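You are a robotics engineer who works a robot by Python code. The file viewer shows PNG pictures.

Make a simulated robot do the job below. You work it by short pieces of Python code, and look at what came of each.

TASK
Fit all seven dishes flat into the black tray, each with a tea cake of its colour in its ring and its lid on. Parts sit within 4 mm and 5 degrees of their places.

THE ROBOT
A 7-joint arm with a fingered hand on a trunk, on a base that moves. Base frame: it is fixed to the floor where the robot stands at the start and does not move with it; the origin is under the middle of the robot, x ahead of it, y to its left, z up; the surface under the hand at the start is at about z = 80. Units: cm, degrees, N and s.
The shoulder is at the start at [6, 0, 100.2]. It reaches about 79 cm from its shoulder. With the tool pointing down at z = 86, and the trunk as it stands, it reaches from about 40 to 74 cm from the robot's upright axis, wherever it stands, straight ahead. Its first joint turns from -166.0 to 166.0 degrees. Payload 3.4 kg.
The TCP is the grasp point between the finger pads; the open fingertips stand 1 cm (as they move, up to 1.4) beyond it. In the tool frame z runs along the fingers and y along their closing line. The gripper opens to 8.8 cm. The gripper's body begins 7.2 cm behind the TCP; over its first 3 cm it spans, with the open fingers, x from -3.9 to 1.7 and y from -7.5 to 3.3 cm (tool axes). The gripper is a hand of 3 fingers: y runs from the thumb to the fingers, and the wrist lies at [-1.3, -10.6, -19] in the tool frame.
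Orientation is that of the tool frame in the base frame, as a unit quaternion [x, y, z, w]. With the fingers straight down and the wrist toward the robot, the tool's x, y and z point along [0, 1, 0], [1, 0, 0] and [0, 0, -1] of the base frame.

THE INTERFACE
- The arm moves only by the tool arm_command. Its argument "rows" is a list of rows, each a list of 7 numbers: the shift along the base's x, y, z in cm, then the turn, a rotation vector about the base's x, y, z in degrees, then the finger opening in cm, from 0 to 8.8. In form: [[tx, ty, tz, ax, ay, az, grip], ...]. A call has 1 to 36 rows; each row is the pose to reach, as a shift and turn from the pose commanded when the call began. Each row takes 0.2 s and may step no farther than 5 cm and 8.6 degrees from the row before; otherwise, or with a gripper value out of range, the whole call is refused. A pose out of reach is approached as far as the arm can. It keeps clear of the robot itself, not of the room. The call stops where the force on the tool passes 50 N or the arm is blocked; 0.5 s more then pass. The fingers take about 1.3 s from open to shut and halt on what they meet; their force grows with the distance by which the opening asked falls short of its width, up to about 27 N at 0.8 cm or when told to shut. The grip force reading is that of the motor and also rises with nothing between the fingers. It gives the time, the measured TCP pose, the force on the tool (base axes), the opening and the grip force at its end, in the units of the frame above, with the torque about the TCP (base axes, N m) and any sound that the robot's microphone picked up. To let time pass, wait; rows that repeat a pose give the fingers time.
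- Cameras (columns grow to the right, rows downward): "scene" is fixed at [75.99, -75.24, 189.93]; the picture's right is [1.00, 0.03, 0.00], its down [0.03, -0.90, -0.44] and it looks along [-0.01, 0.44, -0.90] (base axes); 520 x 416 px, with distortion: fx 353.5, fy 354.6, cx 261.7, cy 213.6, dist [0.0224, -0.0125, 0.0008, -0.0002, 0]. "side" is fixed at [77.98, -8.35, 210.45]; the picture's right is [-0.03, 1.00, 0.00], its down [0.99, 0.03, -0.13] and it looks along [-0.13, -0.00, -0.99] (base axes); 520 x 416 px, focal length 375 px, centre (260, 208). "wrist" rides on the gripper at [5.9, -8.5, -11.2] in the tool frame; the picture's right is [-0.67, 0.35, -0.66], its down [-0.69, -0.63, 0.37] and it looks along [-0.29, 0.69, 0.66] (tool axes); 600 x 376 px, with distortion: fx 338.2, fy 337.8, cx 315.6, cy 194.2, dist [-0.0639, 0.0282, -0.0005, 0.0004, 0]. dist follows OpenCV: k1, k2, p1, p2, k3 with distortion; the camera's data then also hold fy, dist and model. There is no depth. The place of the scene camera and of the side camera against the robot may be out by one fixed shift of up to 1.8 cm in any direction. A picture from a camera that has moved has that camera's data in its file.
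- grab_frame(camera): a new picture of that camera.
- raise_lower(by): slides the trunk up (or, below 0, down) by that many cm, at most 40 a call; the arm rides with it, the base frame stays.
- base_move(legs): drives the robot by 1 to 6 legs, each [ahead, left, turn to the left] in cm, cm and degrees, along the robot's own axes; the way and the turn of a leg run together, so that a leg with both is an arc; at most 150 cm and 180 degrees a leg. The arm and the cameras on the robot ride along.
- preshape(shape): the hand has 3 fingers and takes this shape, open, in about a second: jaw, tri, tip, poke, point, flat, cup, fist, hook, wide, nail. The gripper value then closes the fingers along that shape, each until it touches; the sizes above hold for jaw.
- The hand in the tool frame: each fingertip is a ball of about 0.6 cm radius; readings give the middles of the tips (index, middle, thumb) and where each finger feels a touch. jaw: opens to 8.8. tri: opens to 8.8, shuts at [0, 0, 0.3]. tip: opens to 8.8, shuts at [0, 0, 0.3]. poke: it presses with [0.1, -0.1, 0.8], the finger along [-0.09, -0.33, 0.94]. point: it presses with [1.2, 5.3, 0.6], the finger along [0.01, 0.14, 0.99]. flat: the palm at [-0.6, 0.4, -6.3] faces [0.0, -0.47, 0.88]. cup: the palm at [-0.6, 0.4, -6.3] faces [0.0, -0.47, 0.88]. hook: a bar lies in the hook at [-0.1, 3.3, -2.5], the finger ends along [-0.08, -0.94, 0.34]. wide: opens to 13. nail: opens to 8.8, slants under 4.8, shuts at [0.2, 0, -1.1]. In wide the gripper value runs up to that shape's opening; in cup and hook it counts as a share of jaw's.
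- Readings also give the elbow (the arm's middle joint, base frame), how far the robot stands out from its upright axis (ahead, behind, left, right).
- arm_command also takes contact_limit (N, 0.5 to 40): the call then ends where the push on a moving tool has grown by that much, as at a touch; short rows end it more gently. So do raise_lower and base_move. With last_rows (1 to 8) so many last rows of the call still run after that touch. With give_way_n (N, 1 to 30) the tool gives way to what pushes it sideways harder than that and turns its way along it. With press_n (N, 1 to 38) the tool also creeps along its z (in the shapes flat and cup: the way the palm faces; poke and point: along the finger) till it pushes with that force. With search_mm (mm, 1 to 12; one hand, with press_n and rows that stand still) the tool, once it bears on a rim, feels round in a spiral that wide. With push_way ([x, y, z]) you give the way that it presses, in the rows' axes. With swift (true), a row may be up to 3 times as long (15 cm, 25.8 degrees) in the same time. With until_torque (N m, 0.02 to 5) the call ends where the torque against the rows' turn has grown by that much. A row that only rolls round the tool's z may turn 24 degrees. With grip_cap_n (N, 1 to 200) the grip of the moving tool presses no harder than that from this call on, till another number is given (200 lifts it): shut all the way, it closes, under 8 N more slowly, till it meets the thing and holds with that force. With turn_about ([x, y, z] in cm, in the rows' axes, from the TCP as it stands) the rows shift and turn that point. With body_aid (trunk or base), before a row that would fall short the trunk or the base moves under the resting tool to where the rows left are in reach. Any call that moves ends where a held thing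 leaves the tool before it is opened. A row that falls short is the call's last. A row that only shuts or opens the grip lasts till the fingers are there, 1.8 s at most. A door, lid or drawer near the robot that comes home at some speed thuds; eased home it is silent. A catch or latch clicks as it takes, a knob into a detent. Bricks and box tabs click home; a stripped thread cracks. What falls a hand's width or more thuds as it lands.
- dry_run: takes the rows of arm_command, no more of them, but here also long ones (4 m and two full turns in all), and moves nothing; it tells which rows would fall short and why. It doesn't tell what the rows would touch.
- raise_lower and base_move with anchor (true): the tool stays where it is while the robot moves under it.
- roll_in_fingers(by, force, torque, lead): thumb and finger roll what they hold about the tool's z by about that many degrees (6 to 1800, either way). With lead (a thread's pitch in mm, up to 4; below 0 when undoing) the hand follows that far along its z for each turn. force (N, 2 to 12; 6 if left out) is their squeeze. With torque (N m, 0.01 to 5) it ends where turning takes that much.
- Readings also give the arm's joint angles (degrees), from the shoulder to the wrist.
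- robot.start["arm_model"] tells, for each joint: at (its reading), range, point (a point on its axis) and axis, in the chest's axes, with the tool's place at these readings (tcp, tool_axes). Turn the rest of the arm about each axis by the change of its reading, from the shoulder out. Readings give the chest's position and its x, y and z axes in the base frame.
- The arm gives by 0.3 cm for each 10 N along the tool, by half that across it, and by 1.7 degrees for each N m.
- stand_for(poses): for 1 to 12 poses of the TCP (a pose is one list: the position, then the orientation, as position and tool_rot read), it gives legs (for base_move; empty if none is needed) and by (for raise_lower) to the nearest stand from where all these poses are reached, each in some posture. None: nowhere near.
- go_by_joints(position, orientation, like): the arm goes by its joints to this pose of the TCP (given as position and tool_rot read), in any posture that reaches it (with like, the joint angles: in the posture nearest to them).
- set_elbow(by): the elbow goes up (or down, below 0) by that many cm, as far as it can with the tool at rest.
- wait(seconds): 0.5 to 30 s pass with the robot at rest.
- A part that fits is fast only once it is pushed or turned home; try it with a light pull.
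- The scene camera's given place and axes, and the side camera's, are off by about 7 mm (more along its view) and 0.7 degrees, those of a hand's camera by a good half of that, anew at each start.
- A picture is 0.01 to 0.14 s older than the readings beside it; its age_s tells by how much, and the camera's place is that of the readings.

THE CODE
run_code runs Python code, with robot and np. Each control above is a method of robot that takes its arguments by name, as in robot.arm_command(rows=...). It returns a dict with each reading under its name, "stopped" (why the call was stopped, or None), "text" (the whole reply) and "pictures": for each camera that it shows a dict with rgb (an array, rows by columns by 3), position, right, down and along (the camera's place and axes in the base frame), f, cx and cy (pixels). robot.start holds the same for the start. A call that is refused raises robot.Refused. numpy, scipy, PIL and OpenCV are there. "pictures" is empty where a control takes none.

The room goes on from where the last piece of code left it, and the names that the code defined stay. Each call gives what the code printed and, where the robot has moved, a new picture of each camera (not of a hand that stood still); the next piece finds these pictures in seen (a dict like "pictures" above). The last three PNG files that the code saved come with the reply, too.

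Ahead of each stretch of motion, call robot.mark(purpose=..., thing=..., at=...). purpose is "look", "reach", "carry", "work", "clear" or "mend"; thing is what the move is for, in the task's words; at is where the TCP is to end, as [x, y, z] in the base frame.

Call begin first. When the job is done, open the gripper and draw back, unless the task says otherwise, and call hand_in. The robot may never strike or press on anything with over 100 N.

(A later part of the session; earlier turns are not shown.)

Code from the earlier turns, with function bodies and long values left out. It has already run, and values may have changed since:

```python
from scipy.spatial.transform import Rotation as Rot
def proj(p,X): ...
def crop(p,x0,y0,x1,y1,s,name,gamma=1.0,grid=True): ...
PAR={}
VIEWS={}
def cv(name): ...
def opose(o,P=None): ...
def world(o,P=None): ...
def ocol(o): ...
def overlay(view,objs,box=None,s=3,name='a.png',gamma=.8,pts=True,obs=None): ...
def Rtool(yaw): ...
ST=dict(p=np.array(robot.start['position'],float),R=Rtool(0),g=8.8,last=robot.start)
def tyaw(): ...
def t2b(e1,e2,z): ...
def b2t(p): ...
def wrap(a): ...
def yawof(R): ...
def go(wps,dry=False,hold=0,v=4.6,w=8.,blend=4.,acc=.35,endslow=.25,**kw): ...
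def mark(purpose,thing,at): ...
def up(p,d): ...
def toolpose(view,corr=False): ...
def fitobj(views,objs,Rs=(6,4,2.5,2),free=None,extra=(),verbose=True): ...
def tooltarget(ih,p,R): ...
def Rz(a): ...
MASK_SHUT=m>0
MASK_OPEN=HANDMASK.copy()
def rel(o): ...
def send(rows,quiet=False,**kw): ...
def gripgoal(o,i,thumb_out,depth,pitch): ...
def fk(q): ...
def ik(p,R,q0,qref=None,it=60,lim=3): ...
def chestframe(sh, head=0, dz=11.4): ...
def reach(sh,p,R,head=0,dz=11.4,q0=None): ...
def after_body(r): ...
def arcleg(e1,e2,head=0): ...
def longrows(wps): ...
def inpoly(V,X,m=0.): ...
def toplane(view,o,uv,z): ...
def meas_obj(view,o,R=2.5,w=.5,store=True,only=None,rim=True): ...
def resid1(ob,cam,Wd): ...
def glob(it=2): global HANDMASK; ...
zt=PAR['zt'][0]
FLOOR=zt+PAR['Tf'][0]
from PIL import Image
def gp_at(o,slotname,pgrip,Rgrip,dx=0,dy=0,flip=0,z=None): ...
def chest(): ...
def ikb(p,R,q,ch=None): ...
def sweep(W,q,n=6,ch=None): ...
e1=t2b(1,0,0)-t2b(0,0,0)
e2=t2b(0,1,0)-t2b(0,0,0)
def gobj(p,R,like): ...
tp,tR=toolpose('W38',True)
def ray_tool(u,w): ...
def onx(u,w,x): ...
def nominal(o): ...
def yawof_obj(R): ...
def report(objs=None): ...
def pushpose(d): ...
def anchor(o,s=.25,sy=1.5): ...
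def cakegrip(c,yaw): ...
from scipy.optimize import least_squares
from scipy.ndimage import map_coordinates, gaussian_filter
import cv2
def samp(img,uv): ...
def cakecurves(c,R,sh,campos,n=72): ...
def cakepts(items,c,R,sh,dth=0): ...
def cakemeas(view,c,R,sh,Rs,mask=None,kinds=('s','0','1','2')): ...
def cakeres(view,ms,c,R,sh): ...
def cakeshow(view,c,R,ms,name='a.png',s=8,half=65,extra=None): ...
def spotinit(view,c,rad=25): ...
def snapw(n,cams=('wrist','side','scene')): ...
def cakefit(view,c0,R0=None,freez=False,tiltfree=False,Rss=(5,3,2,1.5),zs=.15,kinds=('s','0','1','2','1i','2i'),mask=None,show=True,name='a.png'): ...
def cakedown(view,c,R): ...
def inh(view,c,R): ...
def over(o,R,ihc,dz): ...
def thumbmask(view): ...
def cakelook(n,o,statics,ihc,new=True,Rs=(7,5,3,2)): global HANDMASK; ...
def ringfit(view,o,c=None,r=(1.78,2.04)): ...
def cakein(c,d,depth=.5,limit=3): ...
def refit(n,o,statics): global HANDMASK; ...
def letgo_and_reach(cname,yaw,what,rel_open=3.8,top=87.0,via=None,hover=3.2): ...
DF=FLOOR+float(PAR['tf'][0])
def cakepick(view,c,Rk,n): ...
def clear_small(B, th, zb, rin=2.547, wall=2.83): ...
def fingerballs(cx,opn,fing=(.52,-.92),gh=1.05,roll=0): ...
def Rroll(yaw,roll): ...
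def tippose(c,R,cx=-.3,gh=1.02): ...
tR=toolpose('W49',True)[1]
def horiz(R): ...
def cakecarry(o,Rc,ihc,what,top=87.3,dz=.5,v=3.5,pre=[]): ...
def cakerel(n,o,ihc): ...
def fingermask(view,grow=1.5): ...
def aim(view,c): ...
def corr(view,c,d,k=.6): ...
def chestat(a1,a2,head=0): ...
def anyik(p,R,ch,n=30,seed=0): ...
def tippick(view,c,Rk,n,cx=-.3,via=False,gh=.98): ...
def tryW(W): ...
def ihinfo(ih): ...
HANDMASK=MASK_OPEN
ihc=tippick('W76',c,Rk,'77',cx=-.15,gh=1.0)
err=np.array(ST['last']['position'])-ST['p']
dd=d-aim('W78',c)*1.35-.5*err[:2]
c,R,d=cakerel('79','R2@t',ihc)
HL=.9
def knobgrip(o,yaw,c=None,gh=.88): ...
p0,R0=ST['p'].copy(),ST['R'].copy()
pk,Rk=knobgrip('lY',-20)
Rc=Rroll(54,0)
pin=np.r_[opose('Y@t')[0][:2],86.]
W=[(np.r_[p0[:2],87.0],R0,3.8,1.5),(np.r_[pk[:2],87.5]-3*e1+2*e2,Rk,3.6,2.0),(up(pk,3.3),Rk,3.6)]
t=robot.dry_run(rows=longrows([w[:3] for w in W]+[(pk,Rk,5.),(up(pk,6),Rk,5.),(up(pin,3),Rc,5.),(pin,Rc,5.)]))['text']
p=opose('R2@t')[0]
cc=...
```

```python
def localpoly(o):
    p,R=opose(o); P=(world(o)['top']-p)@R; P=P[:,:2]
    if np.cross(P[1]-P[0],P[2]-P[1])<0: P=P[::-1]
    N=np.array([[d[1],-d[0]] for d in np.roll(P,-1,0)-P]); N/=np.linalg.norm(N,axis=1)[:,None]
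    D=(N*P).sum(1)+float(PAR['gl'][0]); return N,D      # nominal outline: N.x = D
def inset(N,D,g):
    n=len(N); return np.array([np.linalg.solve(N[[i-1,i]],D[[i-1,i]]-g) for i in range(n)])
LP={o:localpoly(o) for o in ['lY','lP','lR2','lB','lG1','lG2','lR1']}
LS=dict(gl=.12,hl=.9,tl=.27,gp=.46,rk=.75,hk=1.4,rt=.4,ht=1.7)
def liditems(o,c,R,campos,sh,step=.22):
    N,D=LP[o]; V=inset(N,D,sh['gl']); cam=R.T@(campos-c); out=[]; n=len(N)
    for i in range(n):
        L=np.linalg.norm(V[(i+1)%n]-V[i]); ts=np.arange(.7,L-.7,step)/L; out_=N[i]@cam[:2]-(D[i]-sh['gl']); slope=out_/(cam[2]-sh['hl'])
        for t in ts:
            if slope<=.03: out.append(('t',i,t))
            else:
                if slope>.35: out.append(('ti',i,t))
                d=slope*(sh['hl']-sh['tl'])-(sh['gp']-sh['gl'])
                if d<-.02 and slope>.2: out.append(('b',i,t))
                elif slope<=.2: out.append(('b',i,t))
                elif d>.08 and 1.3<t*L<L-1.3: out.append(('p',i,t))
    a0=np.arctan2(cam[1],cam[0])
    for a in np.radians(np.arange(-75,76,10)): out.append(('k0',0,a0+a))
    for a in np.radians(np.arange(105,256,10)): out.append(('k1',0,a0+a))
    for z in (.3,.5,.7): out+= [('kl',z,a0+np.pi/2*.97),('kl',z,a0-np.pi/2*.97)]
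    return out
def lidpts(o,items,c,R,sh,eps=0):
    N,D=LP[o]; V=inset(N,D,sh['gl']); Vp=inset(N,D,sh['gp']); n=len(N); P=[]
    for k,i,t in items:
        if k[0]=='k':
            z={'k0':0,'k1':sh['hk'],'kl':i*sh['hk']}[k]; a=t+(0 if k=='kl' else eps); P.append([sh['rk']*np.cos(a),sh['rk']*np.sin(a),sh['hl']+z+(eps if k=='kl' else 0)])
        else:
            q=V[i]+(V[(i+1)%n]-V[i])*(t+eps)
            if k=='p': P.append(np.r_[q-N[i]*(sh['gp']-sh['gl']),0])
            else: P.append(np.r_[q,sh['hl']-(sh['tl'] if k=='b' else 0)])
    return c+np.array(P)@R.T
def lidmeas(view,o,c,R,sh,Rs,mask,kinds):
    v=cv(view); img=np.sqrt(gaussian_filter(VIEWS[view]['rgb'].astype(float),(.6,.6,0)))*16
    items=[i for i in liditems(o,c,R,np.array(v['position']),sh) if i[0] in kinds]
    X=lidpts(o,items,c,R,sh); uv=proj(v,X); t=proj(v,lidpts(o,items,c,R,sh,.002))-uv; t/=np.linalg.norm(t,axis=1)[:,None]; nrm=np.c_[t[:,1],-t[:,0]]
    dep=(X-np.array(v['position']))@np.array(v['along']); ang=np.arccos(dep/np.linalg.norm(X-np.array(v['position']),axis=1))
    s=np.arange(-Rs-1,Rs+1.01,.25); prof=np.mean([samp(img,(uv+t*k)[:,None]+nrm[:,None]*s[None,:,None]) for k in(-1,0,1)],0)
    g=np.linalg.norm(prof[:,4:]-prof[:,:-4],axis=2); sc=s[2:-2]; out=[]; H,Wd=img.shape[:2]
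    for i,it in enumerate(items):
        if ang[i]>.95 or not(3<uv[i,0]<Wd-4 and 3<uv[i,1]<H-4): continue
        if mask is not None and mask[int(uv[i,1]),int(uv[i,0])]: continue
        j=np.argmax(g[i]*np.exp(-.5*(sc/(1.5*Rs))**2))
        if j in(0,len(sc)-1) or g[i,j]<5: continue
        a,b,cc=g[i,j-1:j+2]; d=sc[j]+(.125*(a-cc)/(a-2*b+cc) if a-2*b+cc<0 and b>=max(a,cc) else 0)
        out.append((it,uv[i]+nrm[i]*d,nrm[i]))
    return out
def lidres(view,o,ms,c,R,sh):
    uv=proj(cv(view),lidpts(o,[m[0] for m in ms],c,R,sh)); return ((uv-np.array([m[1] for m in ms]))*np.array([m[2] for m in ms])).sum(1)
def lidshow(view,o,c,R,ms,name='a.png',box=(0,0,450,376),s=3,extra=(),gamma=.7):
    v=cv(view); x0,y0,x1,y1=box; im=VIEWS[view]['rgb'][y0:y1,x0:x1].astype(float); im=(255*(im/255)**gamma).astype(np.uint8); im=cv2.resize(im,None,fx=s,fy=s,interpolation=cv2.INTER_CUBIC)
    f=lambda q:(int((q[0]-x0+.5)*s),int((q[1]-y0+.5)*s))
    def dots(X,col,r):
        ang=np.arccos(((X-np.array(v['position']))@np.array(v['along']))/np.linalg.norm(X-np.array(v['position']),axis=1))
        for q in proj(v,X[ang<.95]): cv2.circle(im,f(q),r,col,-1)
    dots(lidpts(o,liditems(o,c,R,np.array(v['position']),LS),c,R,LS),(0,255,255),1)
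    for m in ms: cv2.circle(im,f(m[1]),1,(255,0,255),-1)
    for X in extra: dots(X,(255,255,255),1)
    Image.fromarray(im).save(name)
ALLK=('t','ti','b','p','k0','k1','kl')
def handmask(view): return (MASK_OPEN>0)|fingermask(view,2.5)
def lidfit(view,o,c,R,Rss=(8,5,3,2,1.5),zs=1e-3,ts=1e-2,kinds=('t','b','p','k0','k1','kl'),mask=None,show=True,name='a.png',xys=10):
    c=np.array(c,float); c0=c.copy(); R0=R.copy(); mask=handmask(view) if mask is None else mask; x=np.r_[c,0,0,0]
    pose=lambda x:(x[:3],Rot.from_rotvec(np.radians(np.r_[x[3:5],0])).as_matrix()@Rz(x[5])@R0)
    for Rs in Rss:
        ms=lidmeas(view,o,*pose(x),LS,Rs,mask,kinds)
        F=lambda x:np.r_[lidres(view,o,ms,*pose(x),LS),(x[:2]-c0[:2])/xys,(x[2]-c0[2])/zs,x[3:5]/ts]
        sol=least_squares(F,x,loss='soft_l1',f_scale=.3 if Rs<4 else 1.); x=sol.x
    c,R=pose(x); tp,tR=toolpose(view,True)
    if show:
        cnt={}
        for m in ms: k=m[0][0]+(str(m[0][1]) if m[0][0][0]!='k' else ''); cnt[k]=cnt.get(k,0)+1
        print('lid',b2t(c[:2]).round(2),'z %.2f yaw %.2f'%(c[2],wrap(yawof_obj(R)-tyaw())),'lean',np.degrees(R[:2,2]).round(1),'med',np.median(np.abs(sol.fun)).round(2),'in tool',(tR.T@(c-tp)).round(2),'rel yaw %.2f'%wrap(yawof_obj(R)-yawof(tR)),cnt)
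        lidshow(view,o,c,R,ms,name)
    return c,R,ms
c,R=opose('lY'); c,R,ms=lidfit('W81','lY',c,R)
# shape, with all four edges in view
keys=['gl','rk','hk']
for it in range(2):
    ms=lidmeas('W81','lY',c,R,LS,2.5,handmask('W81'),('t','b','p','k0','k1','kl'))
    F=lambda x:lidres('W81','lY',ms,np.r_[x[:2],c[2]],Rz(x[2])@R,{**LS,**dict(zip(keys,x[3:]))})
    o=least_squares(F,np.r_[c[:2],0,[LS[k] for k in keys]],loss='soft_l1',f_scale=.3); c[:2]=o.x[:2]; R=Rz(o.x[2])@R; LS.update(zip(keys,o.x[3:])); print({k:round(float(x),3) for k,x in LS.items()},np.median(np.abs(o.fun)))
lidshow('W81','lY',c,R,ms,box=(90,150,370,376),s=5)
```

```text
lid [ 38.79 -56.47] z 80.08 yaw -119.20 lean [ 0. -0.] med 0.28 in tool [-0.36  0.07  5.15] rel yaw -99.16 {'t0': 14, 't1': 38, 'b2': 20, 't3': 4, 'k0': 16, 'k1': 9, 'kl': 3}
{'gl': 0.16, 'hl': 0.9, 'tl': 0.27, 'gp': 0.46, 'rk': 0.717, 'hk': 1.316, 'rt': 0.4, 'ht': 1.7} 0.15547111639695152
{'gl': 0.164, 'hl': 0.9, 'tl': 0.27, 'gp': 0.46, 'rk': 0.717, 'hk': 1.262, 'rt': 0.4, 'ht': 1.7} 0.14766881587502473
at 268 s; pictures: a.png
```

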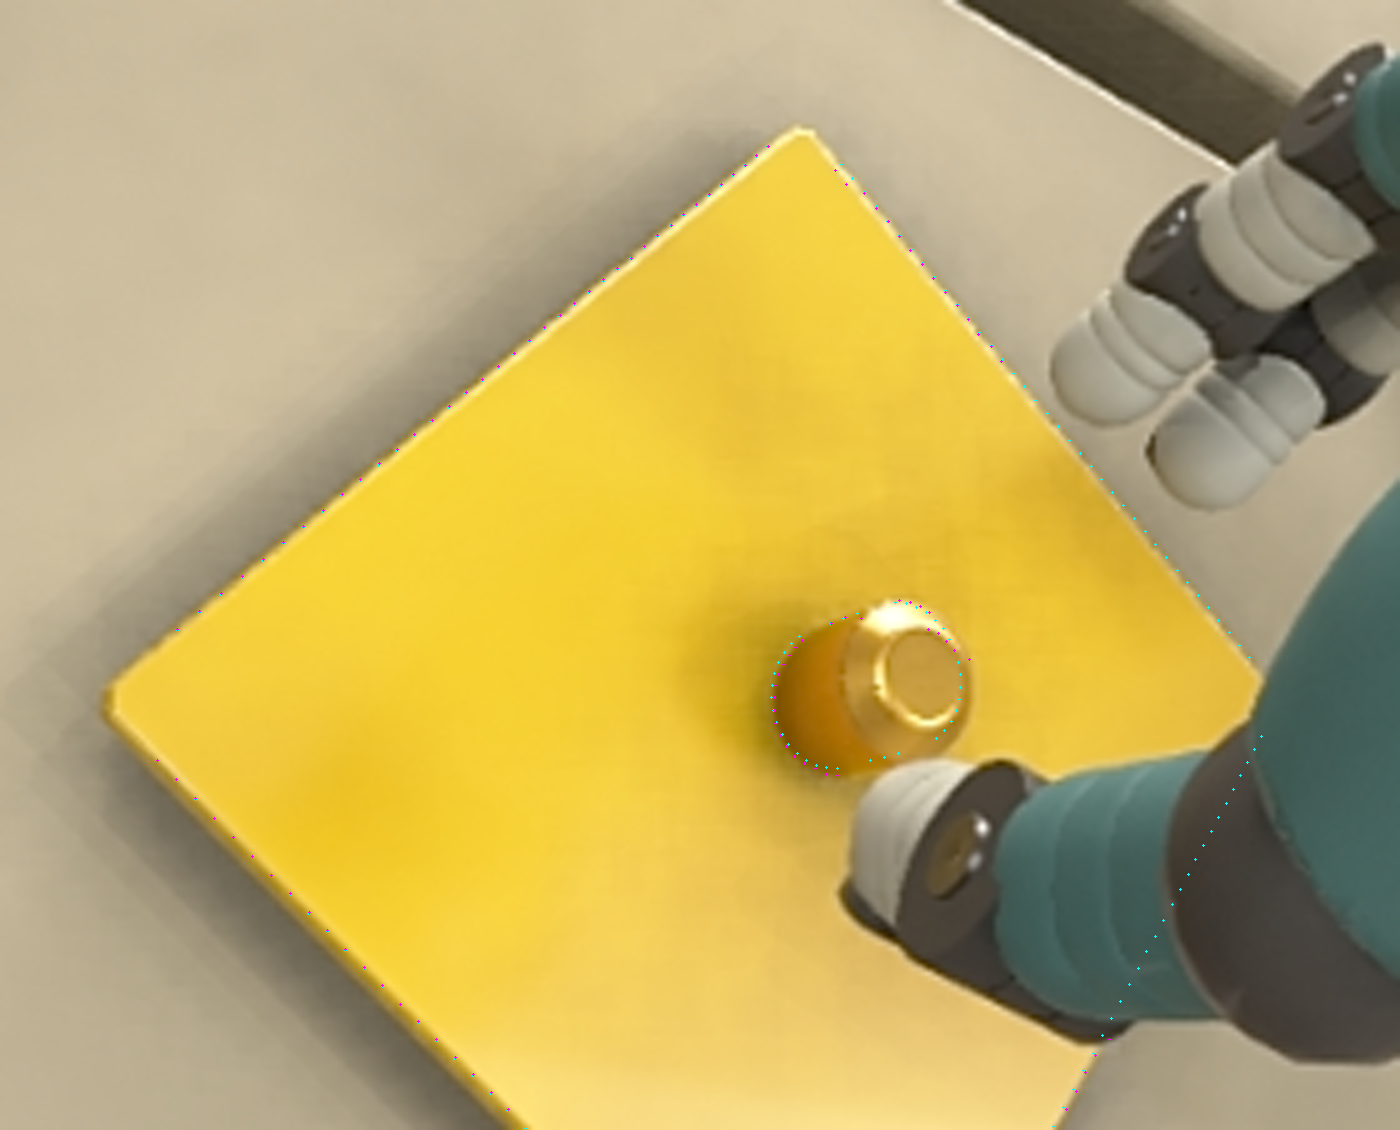

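```python
LS.update(hk=1.58,rk=.74,gl=.13)
none=np.zeros((376,600),bool)
m67=none.copy(); m67[:,366:]=True
sets=[('W76','lB',MASK_OPEN>0),('W67','lB',m67),('W57','lG2',none),('W58','lG2',none),('W81','lY',handmask('W81'))]
poses={}
for w,o,m in sets:
    if w in('W67',): pass
    c_,R_=opose(o); c_,R_,_=lidfit(w,o,c_,R_,Rss=(6,4,2.5),kinds=('t','p','k0','kl','b'),mask=m,show=False); poses[w]=[c_,R_]
keys=['gl','hl','tl','gp']
for it in range(4):
    MS={w:lidmeas(w,o,*poses[w],LS,1.6,m,('t','ti','b','p','k0','kl')) for w,o,m in sets}
    def F(x):
        sh={**LS,**dict(zip(keys,x[:4]))}; r=[]
        for j,(w,o,m) in enumerate(sets):
            d=x[4+4*j:8+4*j]; r+=[lidres(w,o,MS[w],np.r_[poses[w][0][:2]+d[:2],zt+d[2]],Rz(d[3])@poses[w][1],sh),[d[2]/.1*.7]]
        return np.concatenate(r+[[(x[2]-.28)*3]])
    sol=least_squares(F,np.r_[[LS[k] for k in keys],np.zeros(4*len(sets))],loss='soft_l1',f_scale=.3); LS.update(zip(keys,sol.x[:4]))
    for j,(w,o,m) in enumerate(sets):
        d=sol.x[4+4*j:8+4*j]; poses[w]=[np.r_[poses[w][0][:2]+d[:2],zt+d[2]],Rz(d[3])@poses[w][1]]
    print({k:round(float(LS[k]),3) for k in keys},np.median(np.abs(sol.fun)).round(2),[round(poses[w][0][2]-zt,2) for w,_,_ in sets])
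lidshow('W76','lB',*poses['W76'],MS['W76'],'a.png',box=(110,20,250,140),s=8)
lidshow('W57','lG2',*poses['W57'],MS['W57'],'b.png',box=(350,0,440,100),s=11)
```

```text
{'gl': 0.065, 'hl': 0.81, 'tl': 0.045, 'gp': 0.473} 0.08 [np.float64(-0.0), np.float64(-0.29), np.float64(-0.01), np.float64(0.03), np.float64(-0.13)]
{'gl': 0.09, 'hl': 0.953, 'tl': 0.038, 'gp': 0.947} 0.08 [np.float64(-0.0), np.float64(-0.38), np.float64(-0.01), np.float64(0.03), np.float64(-0.2)]
{'gl': 0.118, 'hl': 1.119, 'tl': 0.004, 'gp': 1.459} 0.08 [np.float64(0.0), np.float64(-0.53), np.float64(-0.02), np.float64(0.01), np.float64(-0.26)]
{'gl': 0.162, 'hl': 1.361, 'tl': 0.001, 'gp': 2.197} 0.09 [np.float64(0.0), np.float64(-0.54), np.float64(-0.02), np.float64(-0.01), np.float64(-0.37)]
at 268 s; pictures: a.png, b.png
```

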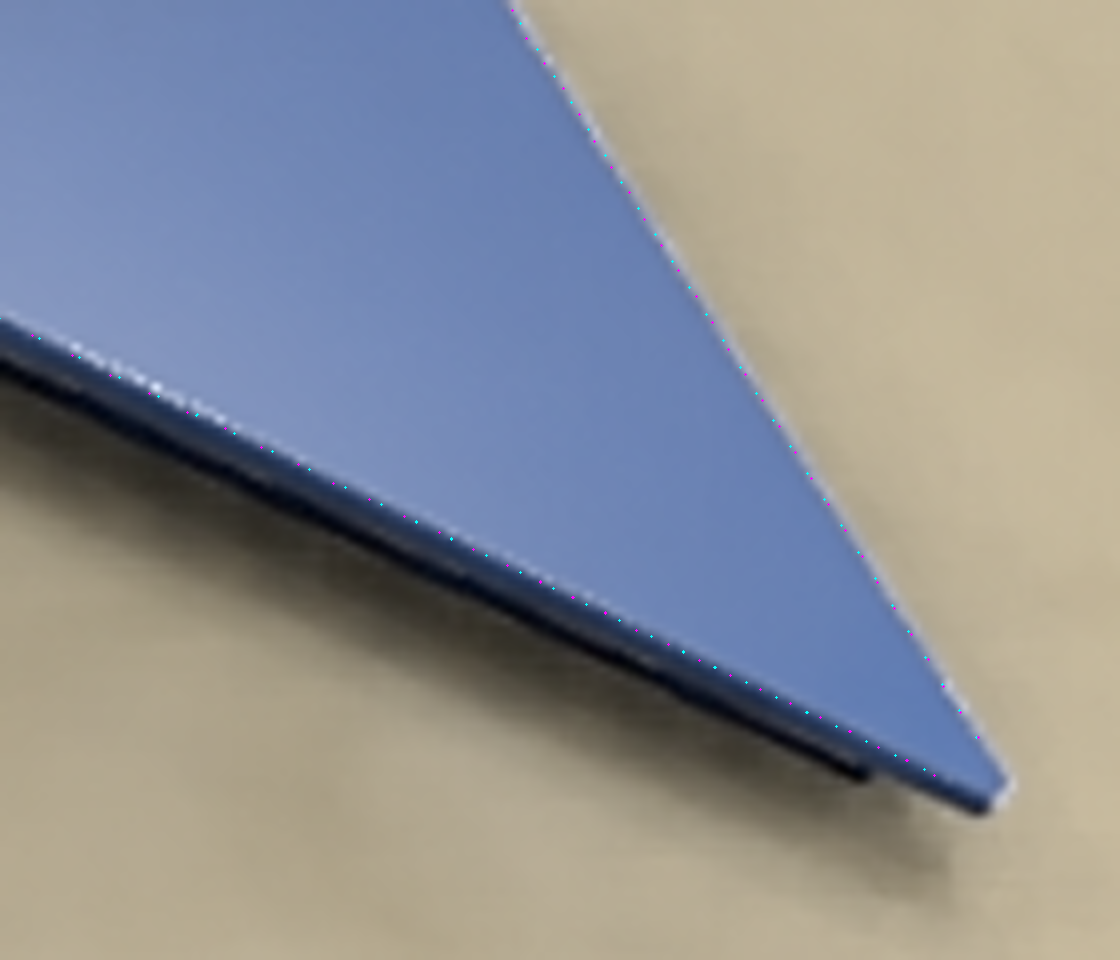

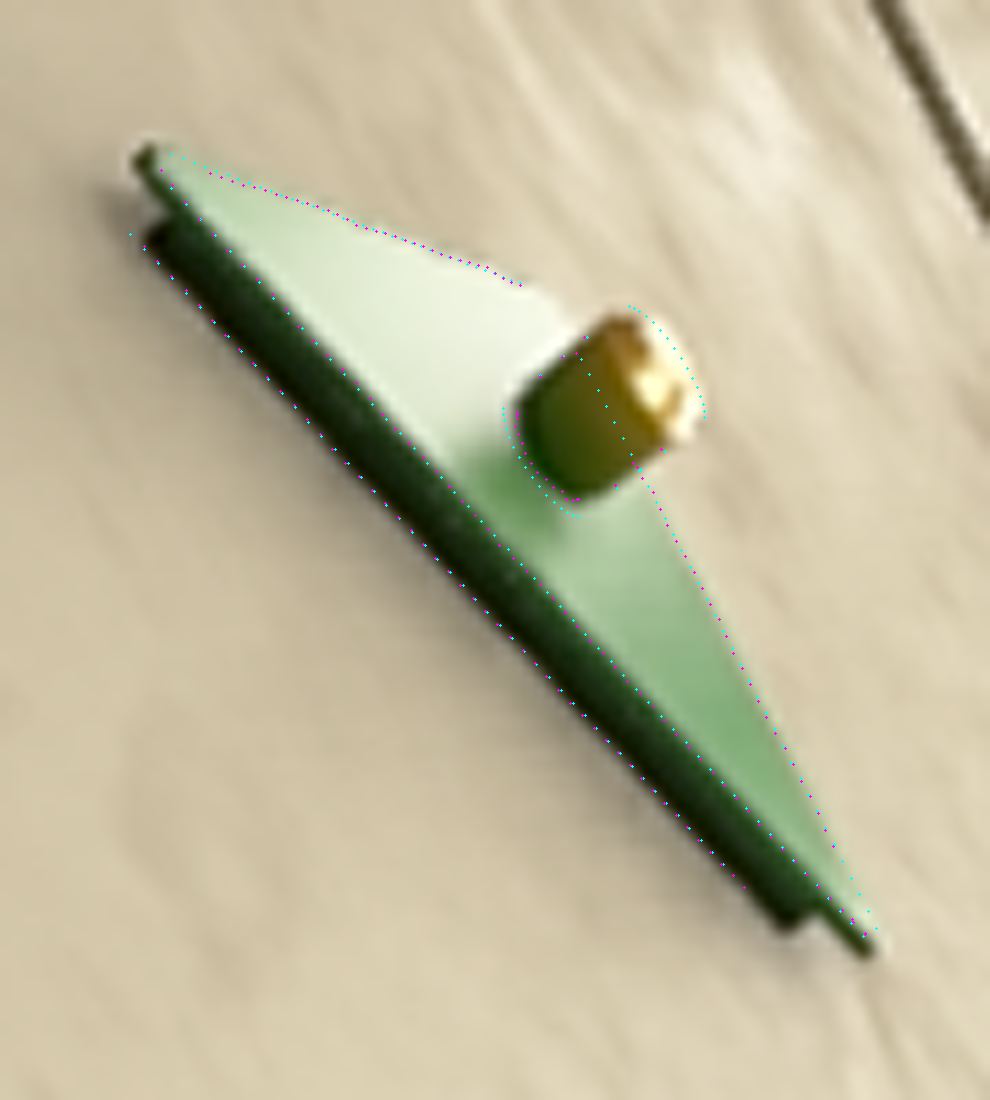

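```python
LS.update(gl=.12,hl=.8,tl=.25,gp=.45,rk=.74,hk=1.58); HL=.8
KINDS=('t','b','p','k0','kl')
c,R=opose('lY'); c,R,ms=lidfit('W81','lY',c,R,kinds=KINDS)
def lidpick(view,o,c,R,Rk,n,cap=9,gh=.9,via=False):
    tp,_=toolpose(view,True); err=np.array(ST['last']['position'])-ST['p']
    tgt=np.r_[c[:2],c[2]+HL+gh+.32]+Rk[:,0]*.15
    pk=ST['p']+tgt-tp+.6*err
    r=go(([(up(pk,2.6),Rk,3.4,2.)] if via else [])+[(pk,Rk,3.2)],v=2.2 if via else 1.8,contact_limit=5); assert not r['stopped']
    r=send([[0,0,0,0,0,0,0]]*2,grip_cap_n=cap)
    snapw(n,('wrist',)); w='W'+n
    zc=toolpose(w)[0][2]; zm=(zc+r['position'][2]+ST['p'][2])/3; c=c.copy(); c[2]=zt+(zc-zm); print('z cam %.2f read %.2f cmd %.2f'%(zc,r['position'][2],ST['p'][2]))
    c2,R2_,_=lidfit(w,o,c,R,Rss=(12,8,5,3,2,1.5),kinds=KINDS,zs=.08,ts=.5,mask=gripmask(w),name='c.png')
    return inh(w,c2,R2_)
def gripmask(view): return (MASK_SHUT>0)|(MASK_OPEN>0)|fingermask(view,2.5)
ihl=lidpick('W81','lY',c,R,Rk,'82')
```

```text
lid [ 38.82 -56.49] z 80.08 yaw -119.09 lean [0. 0.] med 0.15 in tool [-0.37  0.11  5.15] rel yaw -99.06 {'t0': 14, 't1': 38, 'b2': 20, 't3': 6, 'k0': 16, 'kl': 3}
t 269.9 pos [114.77, -52.09, 82.2] F [0.1, 0.4, -0.1] T [0.02, -0.01, 0.01] w 3.16 gf 0.0 tips [[0.52, 2.2, 0.47], [-0.87, 2.25, 0.34], [-0.03, -2.27, 0.31]] q [18.3, 68.9, -2.4, 59.6, 4.4, 14.4, -1.8] trunk 0.0 err [ 0.11  0.08 -0.09] [ 0.2  0.  -0.1]
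t 271.5 pos [114.75, -52.09, 82.17] F [0.21, 0.03, 0.1] T [-0.03, 0.0, 0.0] w 0.78 gf 9.4 tips [[0.64, 0.79, 0.26], [-0.89, 1.08, 0.24], [0.1, -0.91, 0.09]] q [18.3, 68.9, -2.3, 59.7, 4.4, 14.4, -1.8] trunk 0.0 err [ 0.09  0.08 -0.12] [ 0.2  0.  -0.1]
    None {'touch': [[0.3, 0.61, 0.34], [-0.64, 0.79, 0.3], [-0.03, -0.59, 0.25]]}
z cam 82.24 read 82.17 cmd 82.29
lid [ 39.04 -56.58] z 80.23 yaw -119.63 lean [1.8 0. ] med 0.08 in tool [-0.33  0.2   2.01] rel yaw -99.60 {'t0': 12, 't1': 38, 'b2': 21, 't3': 3, 'k0': 4}
at 272 s; pictures: scene, wrist, side, a.png, c.png
```

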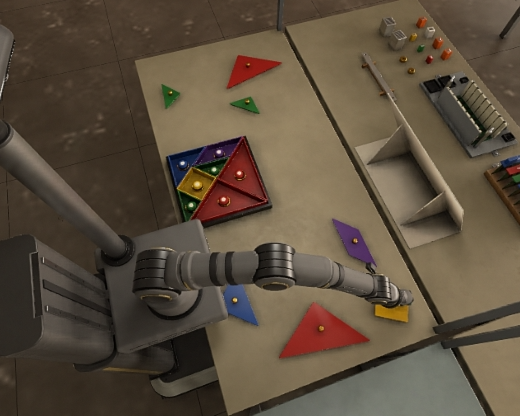

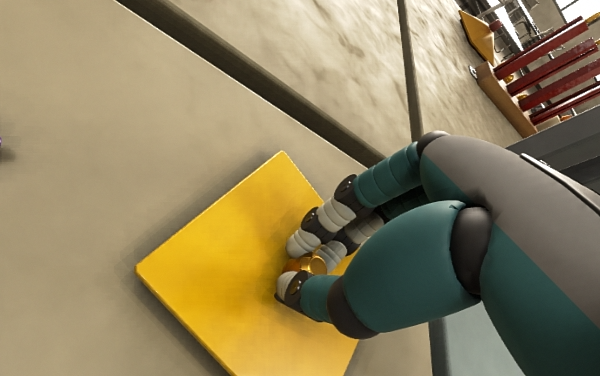

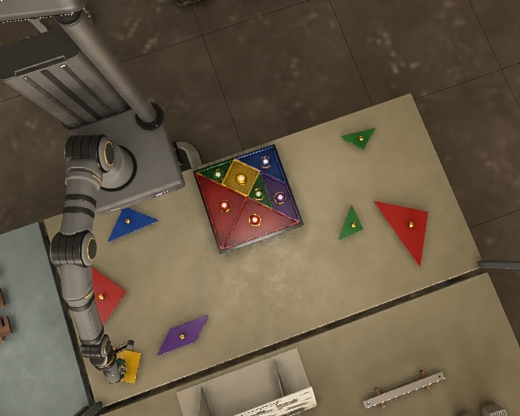

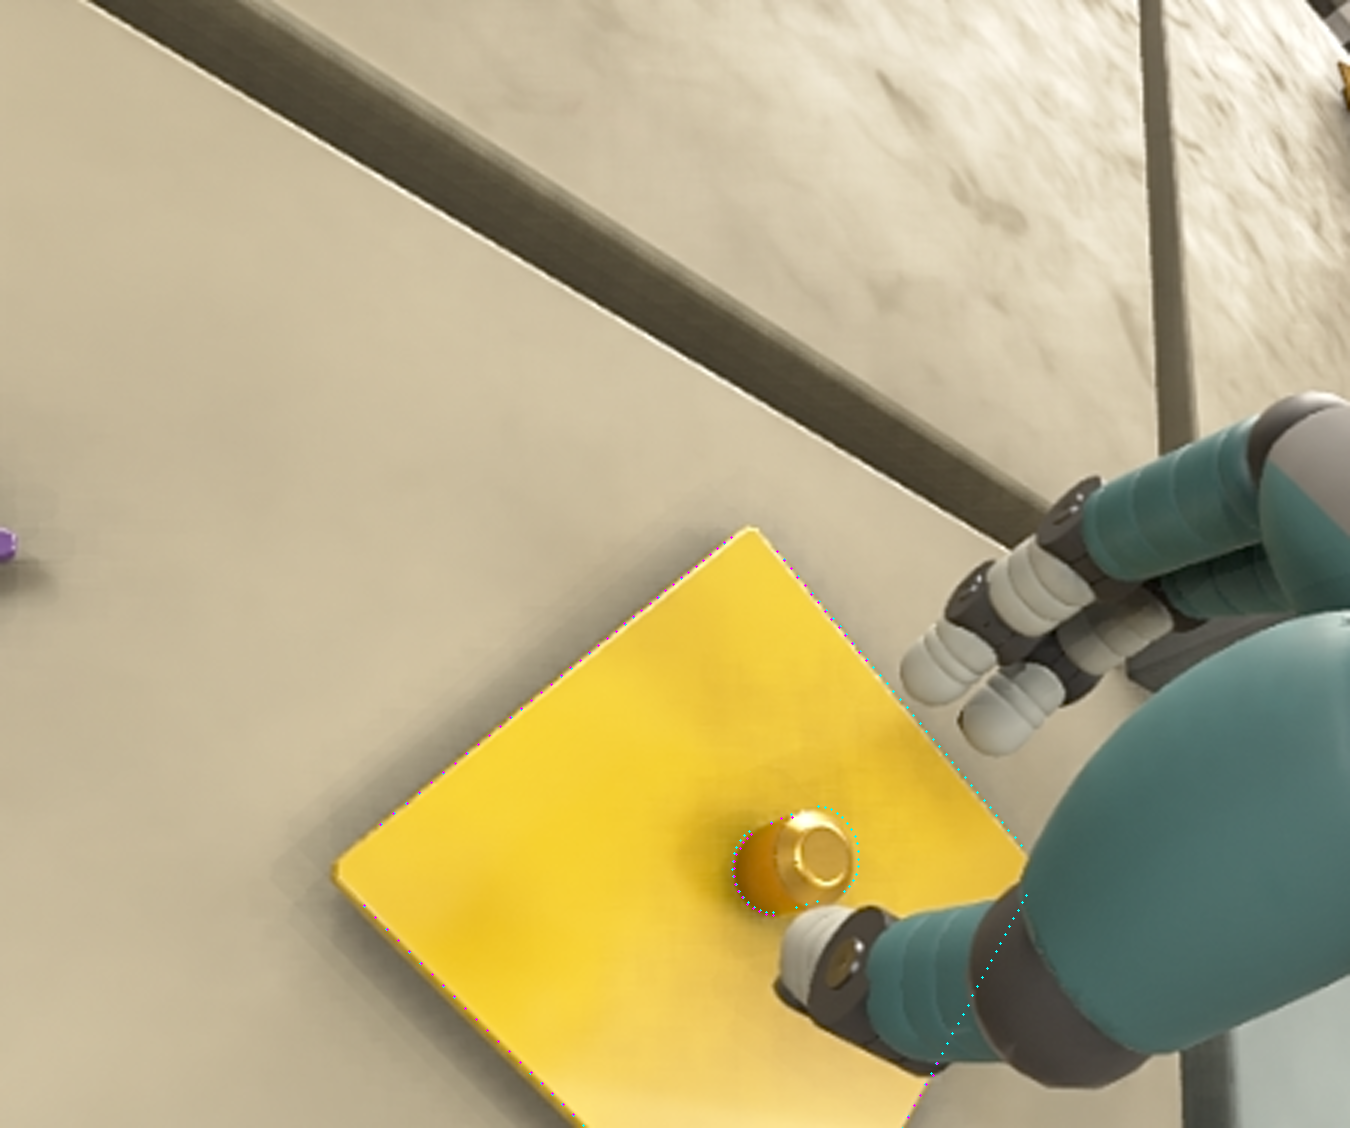

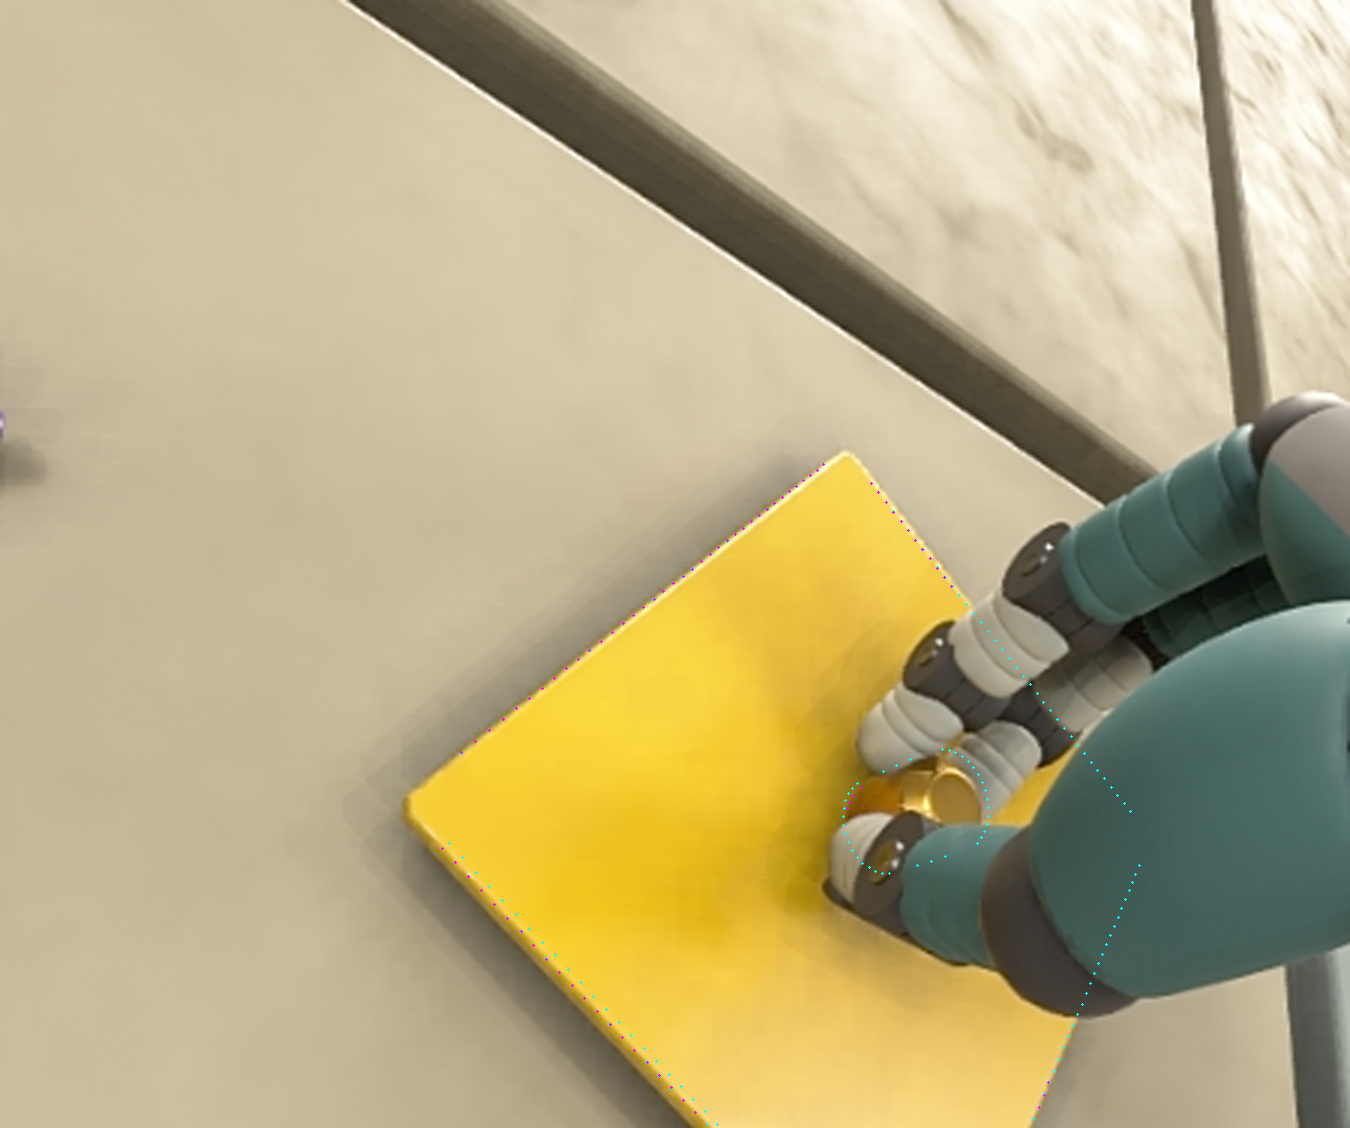

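```python
TOPZ=FLOOR+float(PAR['H'][0])
def lidgoal(dish,sym,z,lidR=None):
    p,R=opose(dish); return np.r_[p[:2],z],Rz(sym)@R
def lidcarry(o,dish,sym,ihl,what,dz=.5,top=86.3,v=3.8,w=6.5,pre=[],dry=False):
    pt,Rt=lidgoal(dish,sym,TOPZ+dz); ph,Rh=tooltarget(ihl,pt,Rt); p0,R0=ST['p'].copy(),ST['R'].copy(); zt_=top+ihl[0][2]
    print('tool at',b2t(ph[:2]).round(1),'yaw %.0f'%wrap(yawof(Rh)-tyaw()))
    W=[(np.r_[p0[:2],zt_],R0,0,3)]+pre+[(np.r_[ph[:2],max(zt_,ph[2]+.8)],Rh,0,1.5),(ph,Rh,0)]
    t=robot.dry_run(rows=go(W+[(up(ph,-1.2),Rh,0)],dry=True,v=v,w=w))['text']; assert 'every row' in t
    if dry: return
    mark('carry',what,up(ph,-dz-.55)); return go(W,v=v,w=w,hold=2)
for s in (0,90,180,270): print(s,wrap(yawof_obj(lidgoal('Y@t',s,0)[1])-yawof_obj(opose('lY')[1])).round(1))
r=lidcarry('lY','Y@t',90,ihl,'yellow lid')
snapw('83',('wrist','scene'))
tp,tR=toolpose('W83'); lidshow('W83','lY',tp+tR@ihl[0],tR@ihl[1],[],'a.png')
```

```text
0 -15.7
90 74.3
180 164.3
270 -105.7
tool at [-7.5  0. ] yaw 55
24 would fall short: row 16, 17, 18, 19 (row 16: joint 4 at its end (1 is at the shoulder); short by 3.6 cm and 4.0 degrees; another posture of the arm reaches the last pose; with body_aid the robot looks for a place from which the rows are in reach)
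Traceback (most recent call last):
  File "code130", line 13, in <module>
    r=lidcarry('lY','Y@t',90,ihl,'yellow lid')
  File "code130", line 9, in lidcarry
    t=robot.dry_run(rows=go(W+[(up(ph,-1.2),Rh,0)],dry=True,v=v,w=w))['text']; assert 'every row' in t
                                                                                      ^^^^^^^^^^^^^^^^
AssertionError
at 272 s; pictures: scene, wrist, side
```

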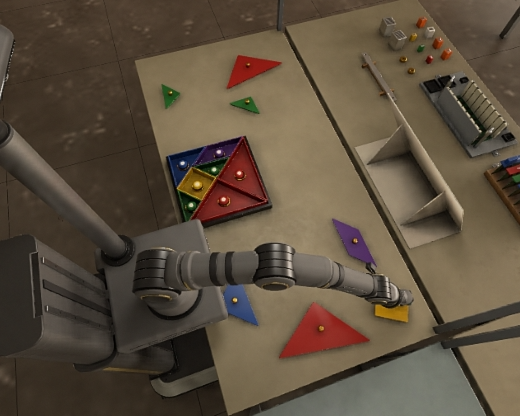

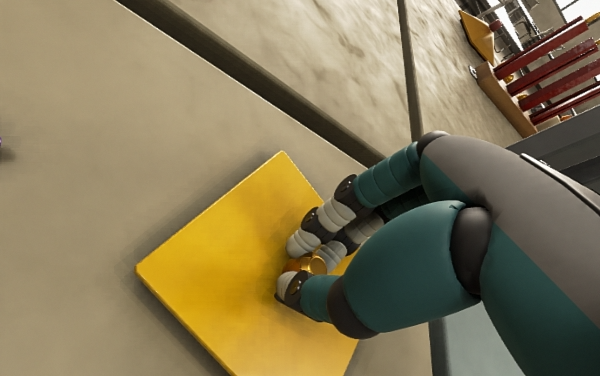

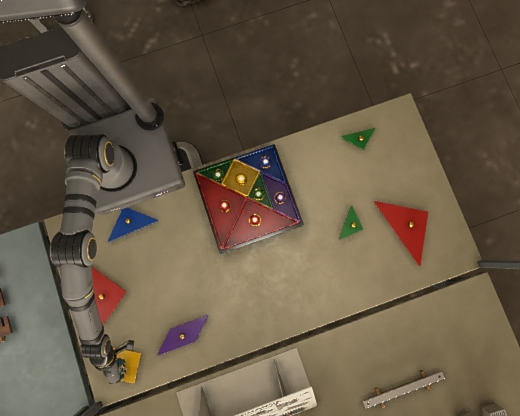

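```python
r=lidcarry('lY','Y@t',90,ihl,'yellow lid',pre=[(t2b(11,-12,88.3),Rroll(30,0),0,15)])
snapw('83',('wrist','scene'))
tp,tR=toolpose('W83'); lidshow('W83','lY',tp+tR@ihl[0],tR@ihl[1],[],'a.png')
```

```text
tool at [-7.5  0. ] yaw 55
24 every row is in reach
t 277.6 pos [51.39, -16.25, 87.01] F [0.24, 0.01, -0.66] T [0.03, 0.0, 0.0] w 0.64 gf 9.1 tips [[0.53, 0.61, 0.3], [-1.1, 1.07, 0.29], [0.01, -0.96, 0.34]] q [-62.4, 25.5, 10.5, 135.2, 38.0, -23.2, -24.5] trunk 0.0 err [0.25 0.18 0.06] [0.3 0.1 0. ]
    None {'touch': [[0.18, 0.39, 0.27], [-0.76, 0.8, 0.3], [-0.04, -0.6, 0.29]]}
at 278 s; pictures: scene, wrist, side, a.png
```

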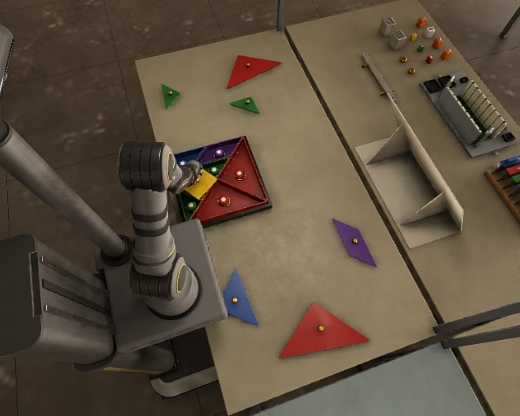

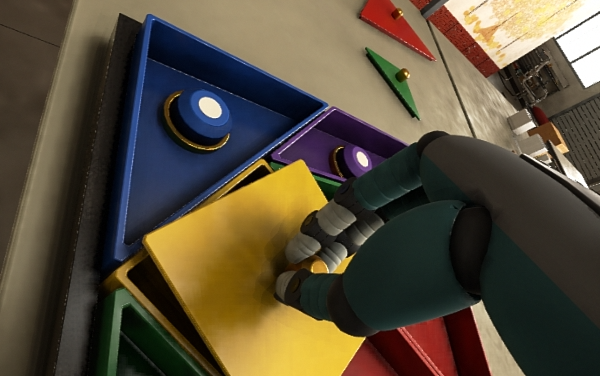

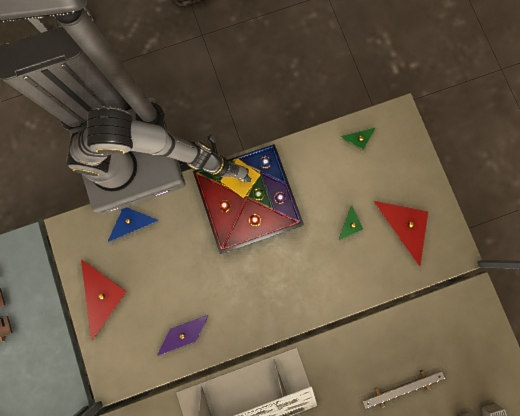

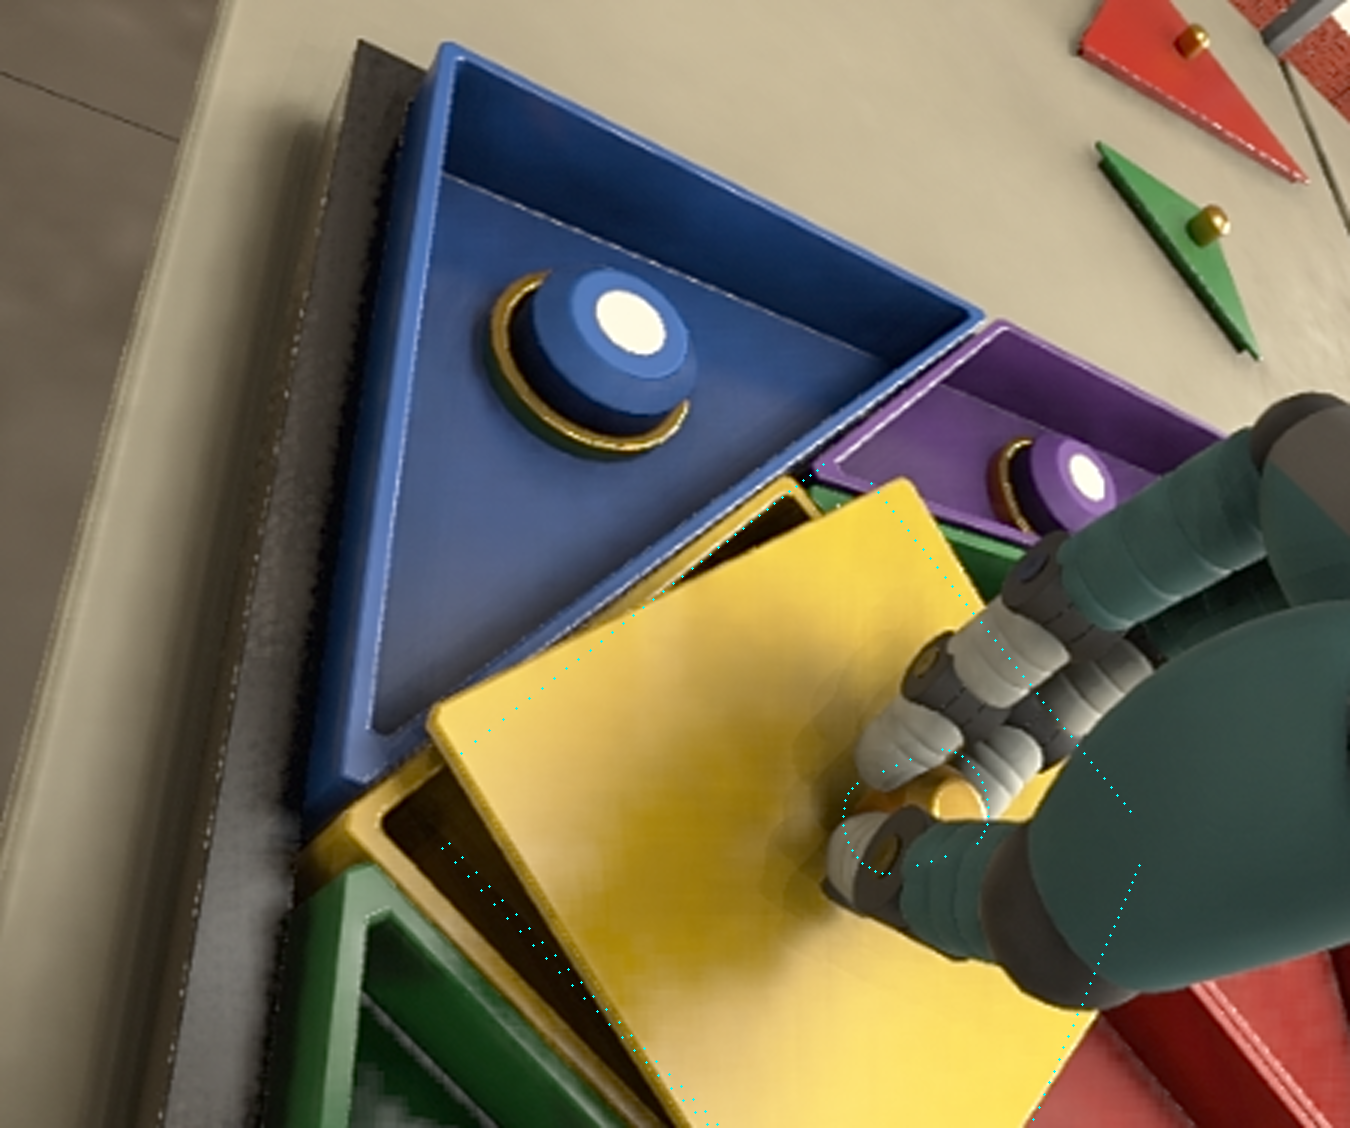

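```python
def lidscore(view,o,c,R,mask,img):
    v=cv(view); items=[i for i in liditems(o,c,R,np.array(v['position']),LS,step=.45) if i[0] in('t','b','p')]
    X=lidpts(o,items,c,R,LS); uv=proj(v,X); t=proj(v,lidpts(o,items,c,R,LS,.002))-uv; t/=np.linalg.norm(t,axis=1)[:,None]; n=np.c_[t[:,1],-t[:,0]]
    ang=np.arccos(((X-np.array(v['position']))@np.array(v['along']))/np.linalg.norm(X-np.array(v['position']),axis=1))
    ok=(ang<.95)&(uv[:,0]>4)&(uv[:,0]<595)&(uv[:,1]>4)&(uv[:,1]<371); ok[ok]&=~mask[uv[ok,1].astype(int),uv[ok,0].astype(int)]
    cen=proj(v,(c+R@[0,0,LS['hl']])[None])[0]; n*=np.sign(((uv-cen)*n).sum(1))[:,None]
    a,b,inn=samp(img,uv[ok]+2.5*n[ok]),samp(img,uv[ok]-2.5*n[ok]),samp(img,uv[ok]-12*n[ok])
    return np.minimum(np.linalg.norm(a-b,axis=1),40).sum()/max(ok.sum(),1)-.6*np.minimum(np.linalg.norm(samp(img,uv[ok]-6*n[ok])-inn,axis=1),40).sum()/max(ok.sum(),1)
def lidcoarse(view,o,c,R,yr=20,xr=.45,tr=4):
    img=np.sqrt(gaussian_filter(VIEWS[view]['rgb'].astype(float),(1.2,1.2,0)))*16; mask=gripmask(view); best=[]
    for dy in np.arange(-yr,yr+.1,1.5):
        for dx in np.linspace(-xr,xr,5):
            for dz in np.linspace(-xr,xr,5): best.append((lidscore(view,o,c+[dx,dz,0],Rz(dy)@R,mask,img),dy,dx,dz))
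    best.sort(reverse=True); print('coarse',np.round(best[:3],2).tolist()); _,dy,dx,dz=best[0]
    return c+[dx,dz,0],Rz(dy)@R
def lidmask(view,o,c,R,grow=.25):
    N,D=LP[o]; V=inset(N,D,-grow); n=len(V); v=cv(view); m=np.zeros((376,600),np.uint8)
    for z in (LS['hl'],LS['hl']-LS['tl'],0):
        Vz=V if z>0 else inset(N,D,LS['gp']-grow)
        X=c+np.array([np.r_[Vz[i]*(1-t)+Vz[(i+1)%n]*t,z] for i in range(n) for t in np.linspace(0,1,30)])@R.T
        ang=np.arccos(((X-np.array(v['position']))@np.array(v['along']))/np.linalg.norm(X-np.array(v['position']),axis=1))
        cv2.fillConvexPoly(m,cv2.convexHull(proj(v,X[ang<1.05]).astype(np.int32)),1)
    return m>0
LIDS={}   # lids already on: name -> (c,R)
def lidlook(n,o,dish,sym,ihl,statics,coarse_=True,yr=20,ts=3.,zs=.08):
    global HANDMASK
    w='W'+n; PAR['v_'+w][:]=0; tp,tR=toolpose(w); c,R=tp+tR@ihl[0],tR@ihl[1]
    if coarse_: c,R=lidcoarse(w,o,c,R,yr)
    c,R,_=lidfit(w,o,c,R,Rss=(5,3,2,1.5),kinds=('t','b','p'),zs=zs,ts=ts,mask=gripmask(w),show=False); ih=inh(w,c,R)
    m=gripmask(w)|lidmask(w,o,c,R)
    for q,(cq,Rq) in LIDS.items(): m|=lidmask(w,q,cq,Rq,.15)
    HANDMASK=m.astype(MASK_OPEN.dtype); objs=[dish]+[s for s in statics if s!='T']
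    for q in objs: anchor(q,.1,.5)
    fitobj([w],[dish]+statics,(6,4,2.5,2),free=objs+['v_'+w]); report(objs); print('v',PAR['v_'+w].round(2))
    tp,tR=toolpose(w,True); c,R=tp+tR@ih[0],tR@ih[1]
    c,R,ms=lidfit(w,o,c,R,Rss=(1.5,),kinds=('t','b','p'),zs=zs,ts=ts,mask=gripmask(w))
    overlay(w,[dish]+statics,(0,0,450,376),3,'b.png',.7); HANDMASK=MASK_OPEN
    return lidrel(o,dish,sym,c,R),inh(w,c,R)
def lidrel(o,dish,sym,c,R):
    pt,Rt=lidgoal(dish,sym,TOPZ); N,D=LP[o]; V=inset(N,D,LS['gp']); X=c+np.c_[V,np.zeros(len(V))]@R.T; X0=pt+np.c_[V,np.zeros(len(V))]@Rt.T
    d=c-pt; print('lid - dish: base',d[:2].round(2),'plug above rim %.2f'%d[2],'yaw %.2f'%wrap(yawof_obj(R)-yawof_obj(Rt)),'corners dz',(X-X0)[:,2].round(2))
    return c,R
(c,R),ihl2=lidlook('83','lY','Y@t',90,ihl,['B@t','P@t','G2@t','R1@t','T'])
```

```text
coarse [[35.49, -9.5, 0.0, 0.0], [33.81, -11.0, 0.0, 0.0], [33.29, -9.5, 0.23, 0.0]]
n 320 median|r| 0.105 rms 0.161
Y@t off [-0.11  0.01] |0.11| yaw 0.3
B@t off [-0.07 -0.05] |0.09| yaw -0.1
P@t off [-0.18  0.03] |0.18| yaw 0.2
G2@t off [ 0.08 -0.08] |0.11| yaw 0.0
R1@t off [-0.04 -0.09] |0.10| yaw 0.3
v [ 0.21  0.08  0.19  0.04 -0.1   0.1 ]
lid [-6.75 -0.25] z 85.01 yaw -55.00 lean [ 0.9 -2.1] med 0.13 in tool [-0.43  0.05  1.95] rel yaw -109.81 {'t0': 7, 't1': 38, 'b2': 23, 't3': 4}
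lid - dish: base [ 0.4  -0.13] plug above rim 0.56 yaw -10.34 corners dz [0.51 0.81 0.61 0.31]
at 278 s; pictures: a.png, b.png
```

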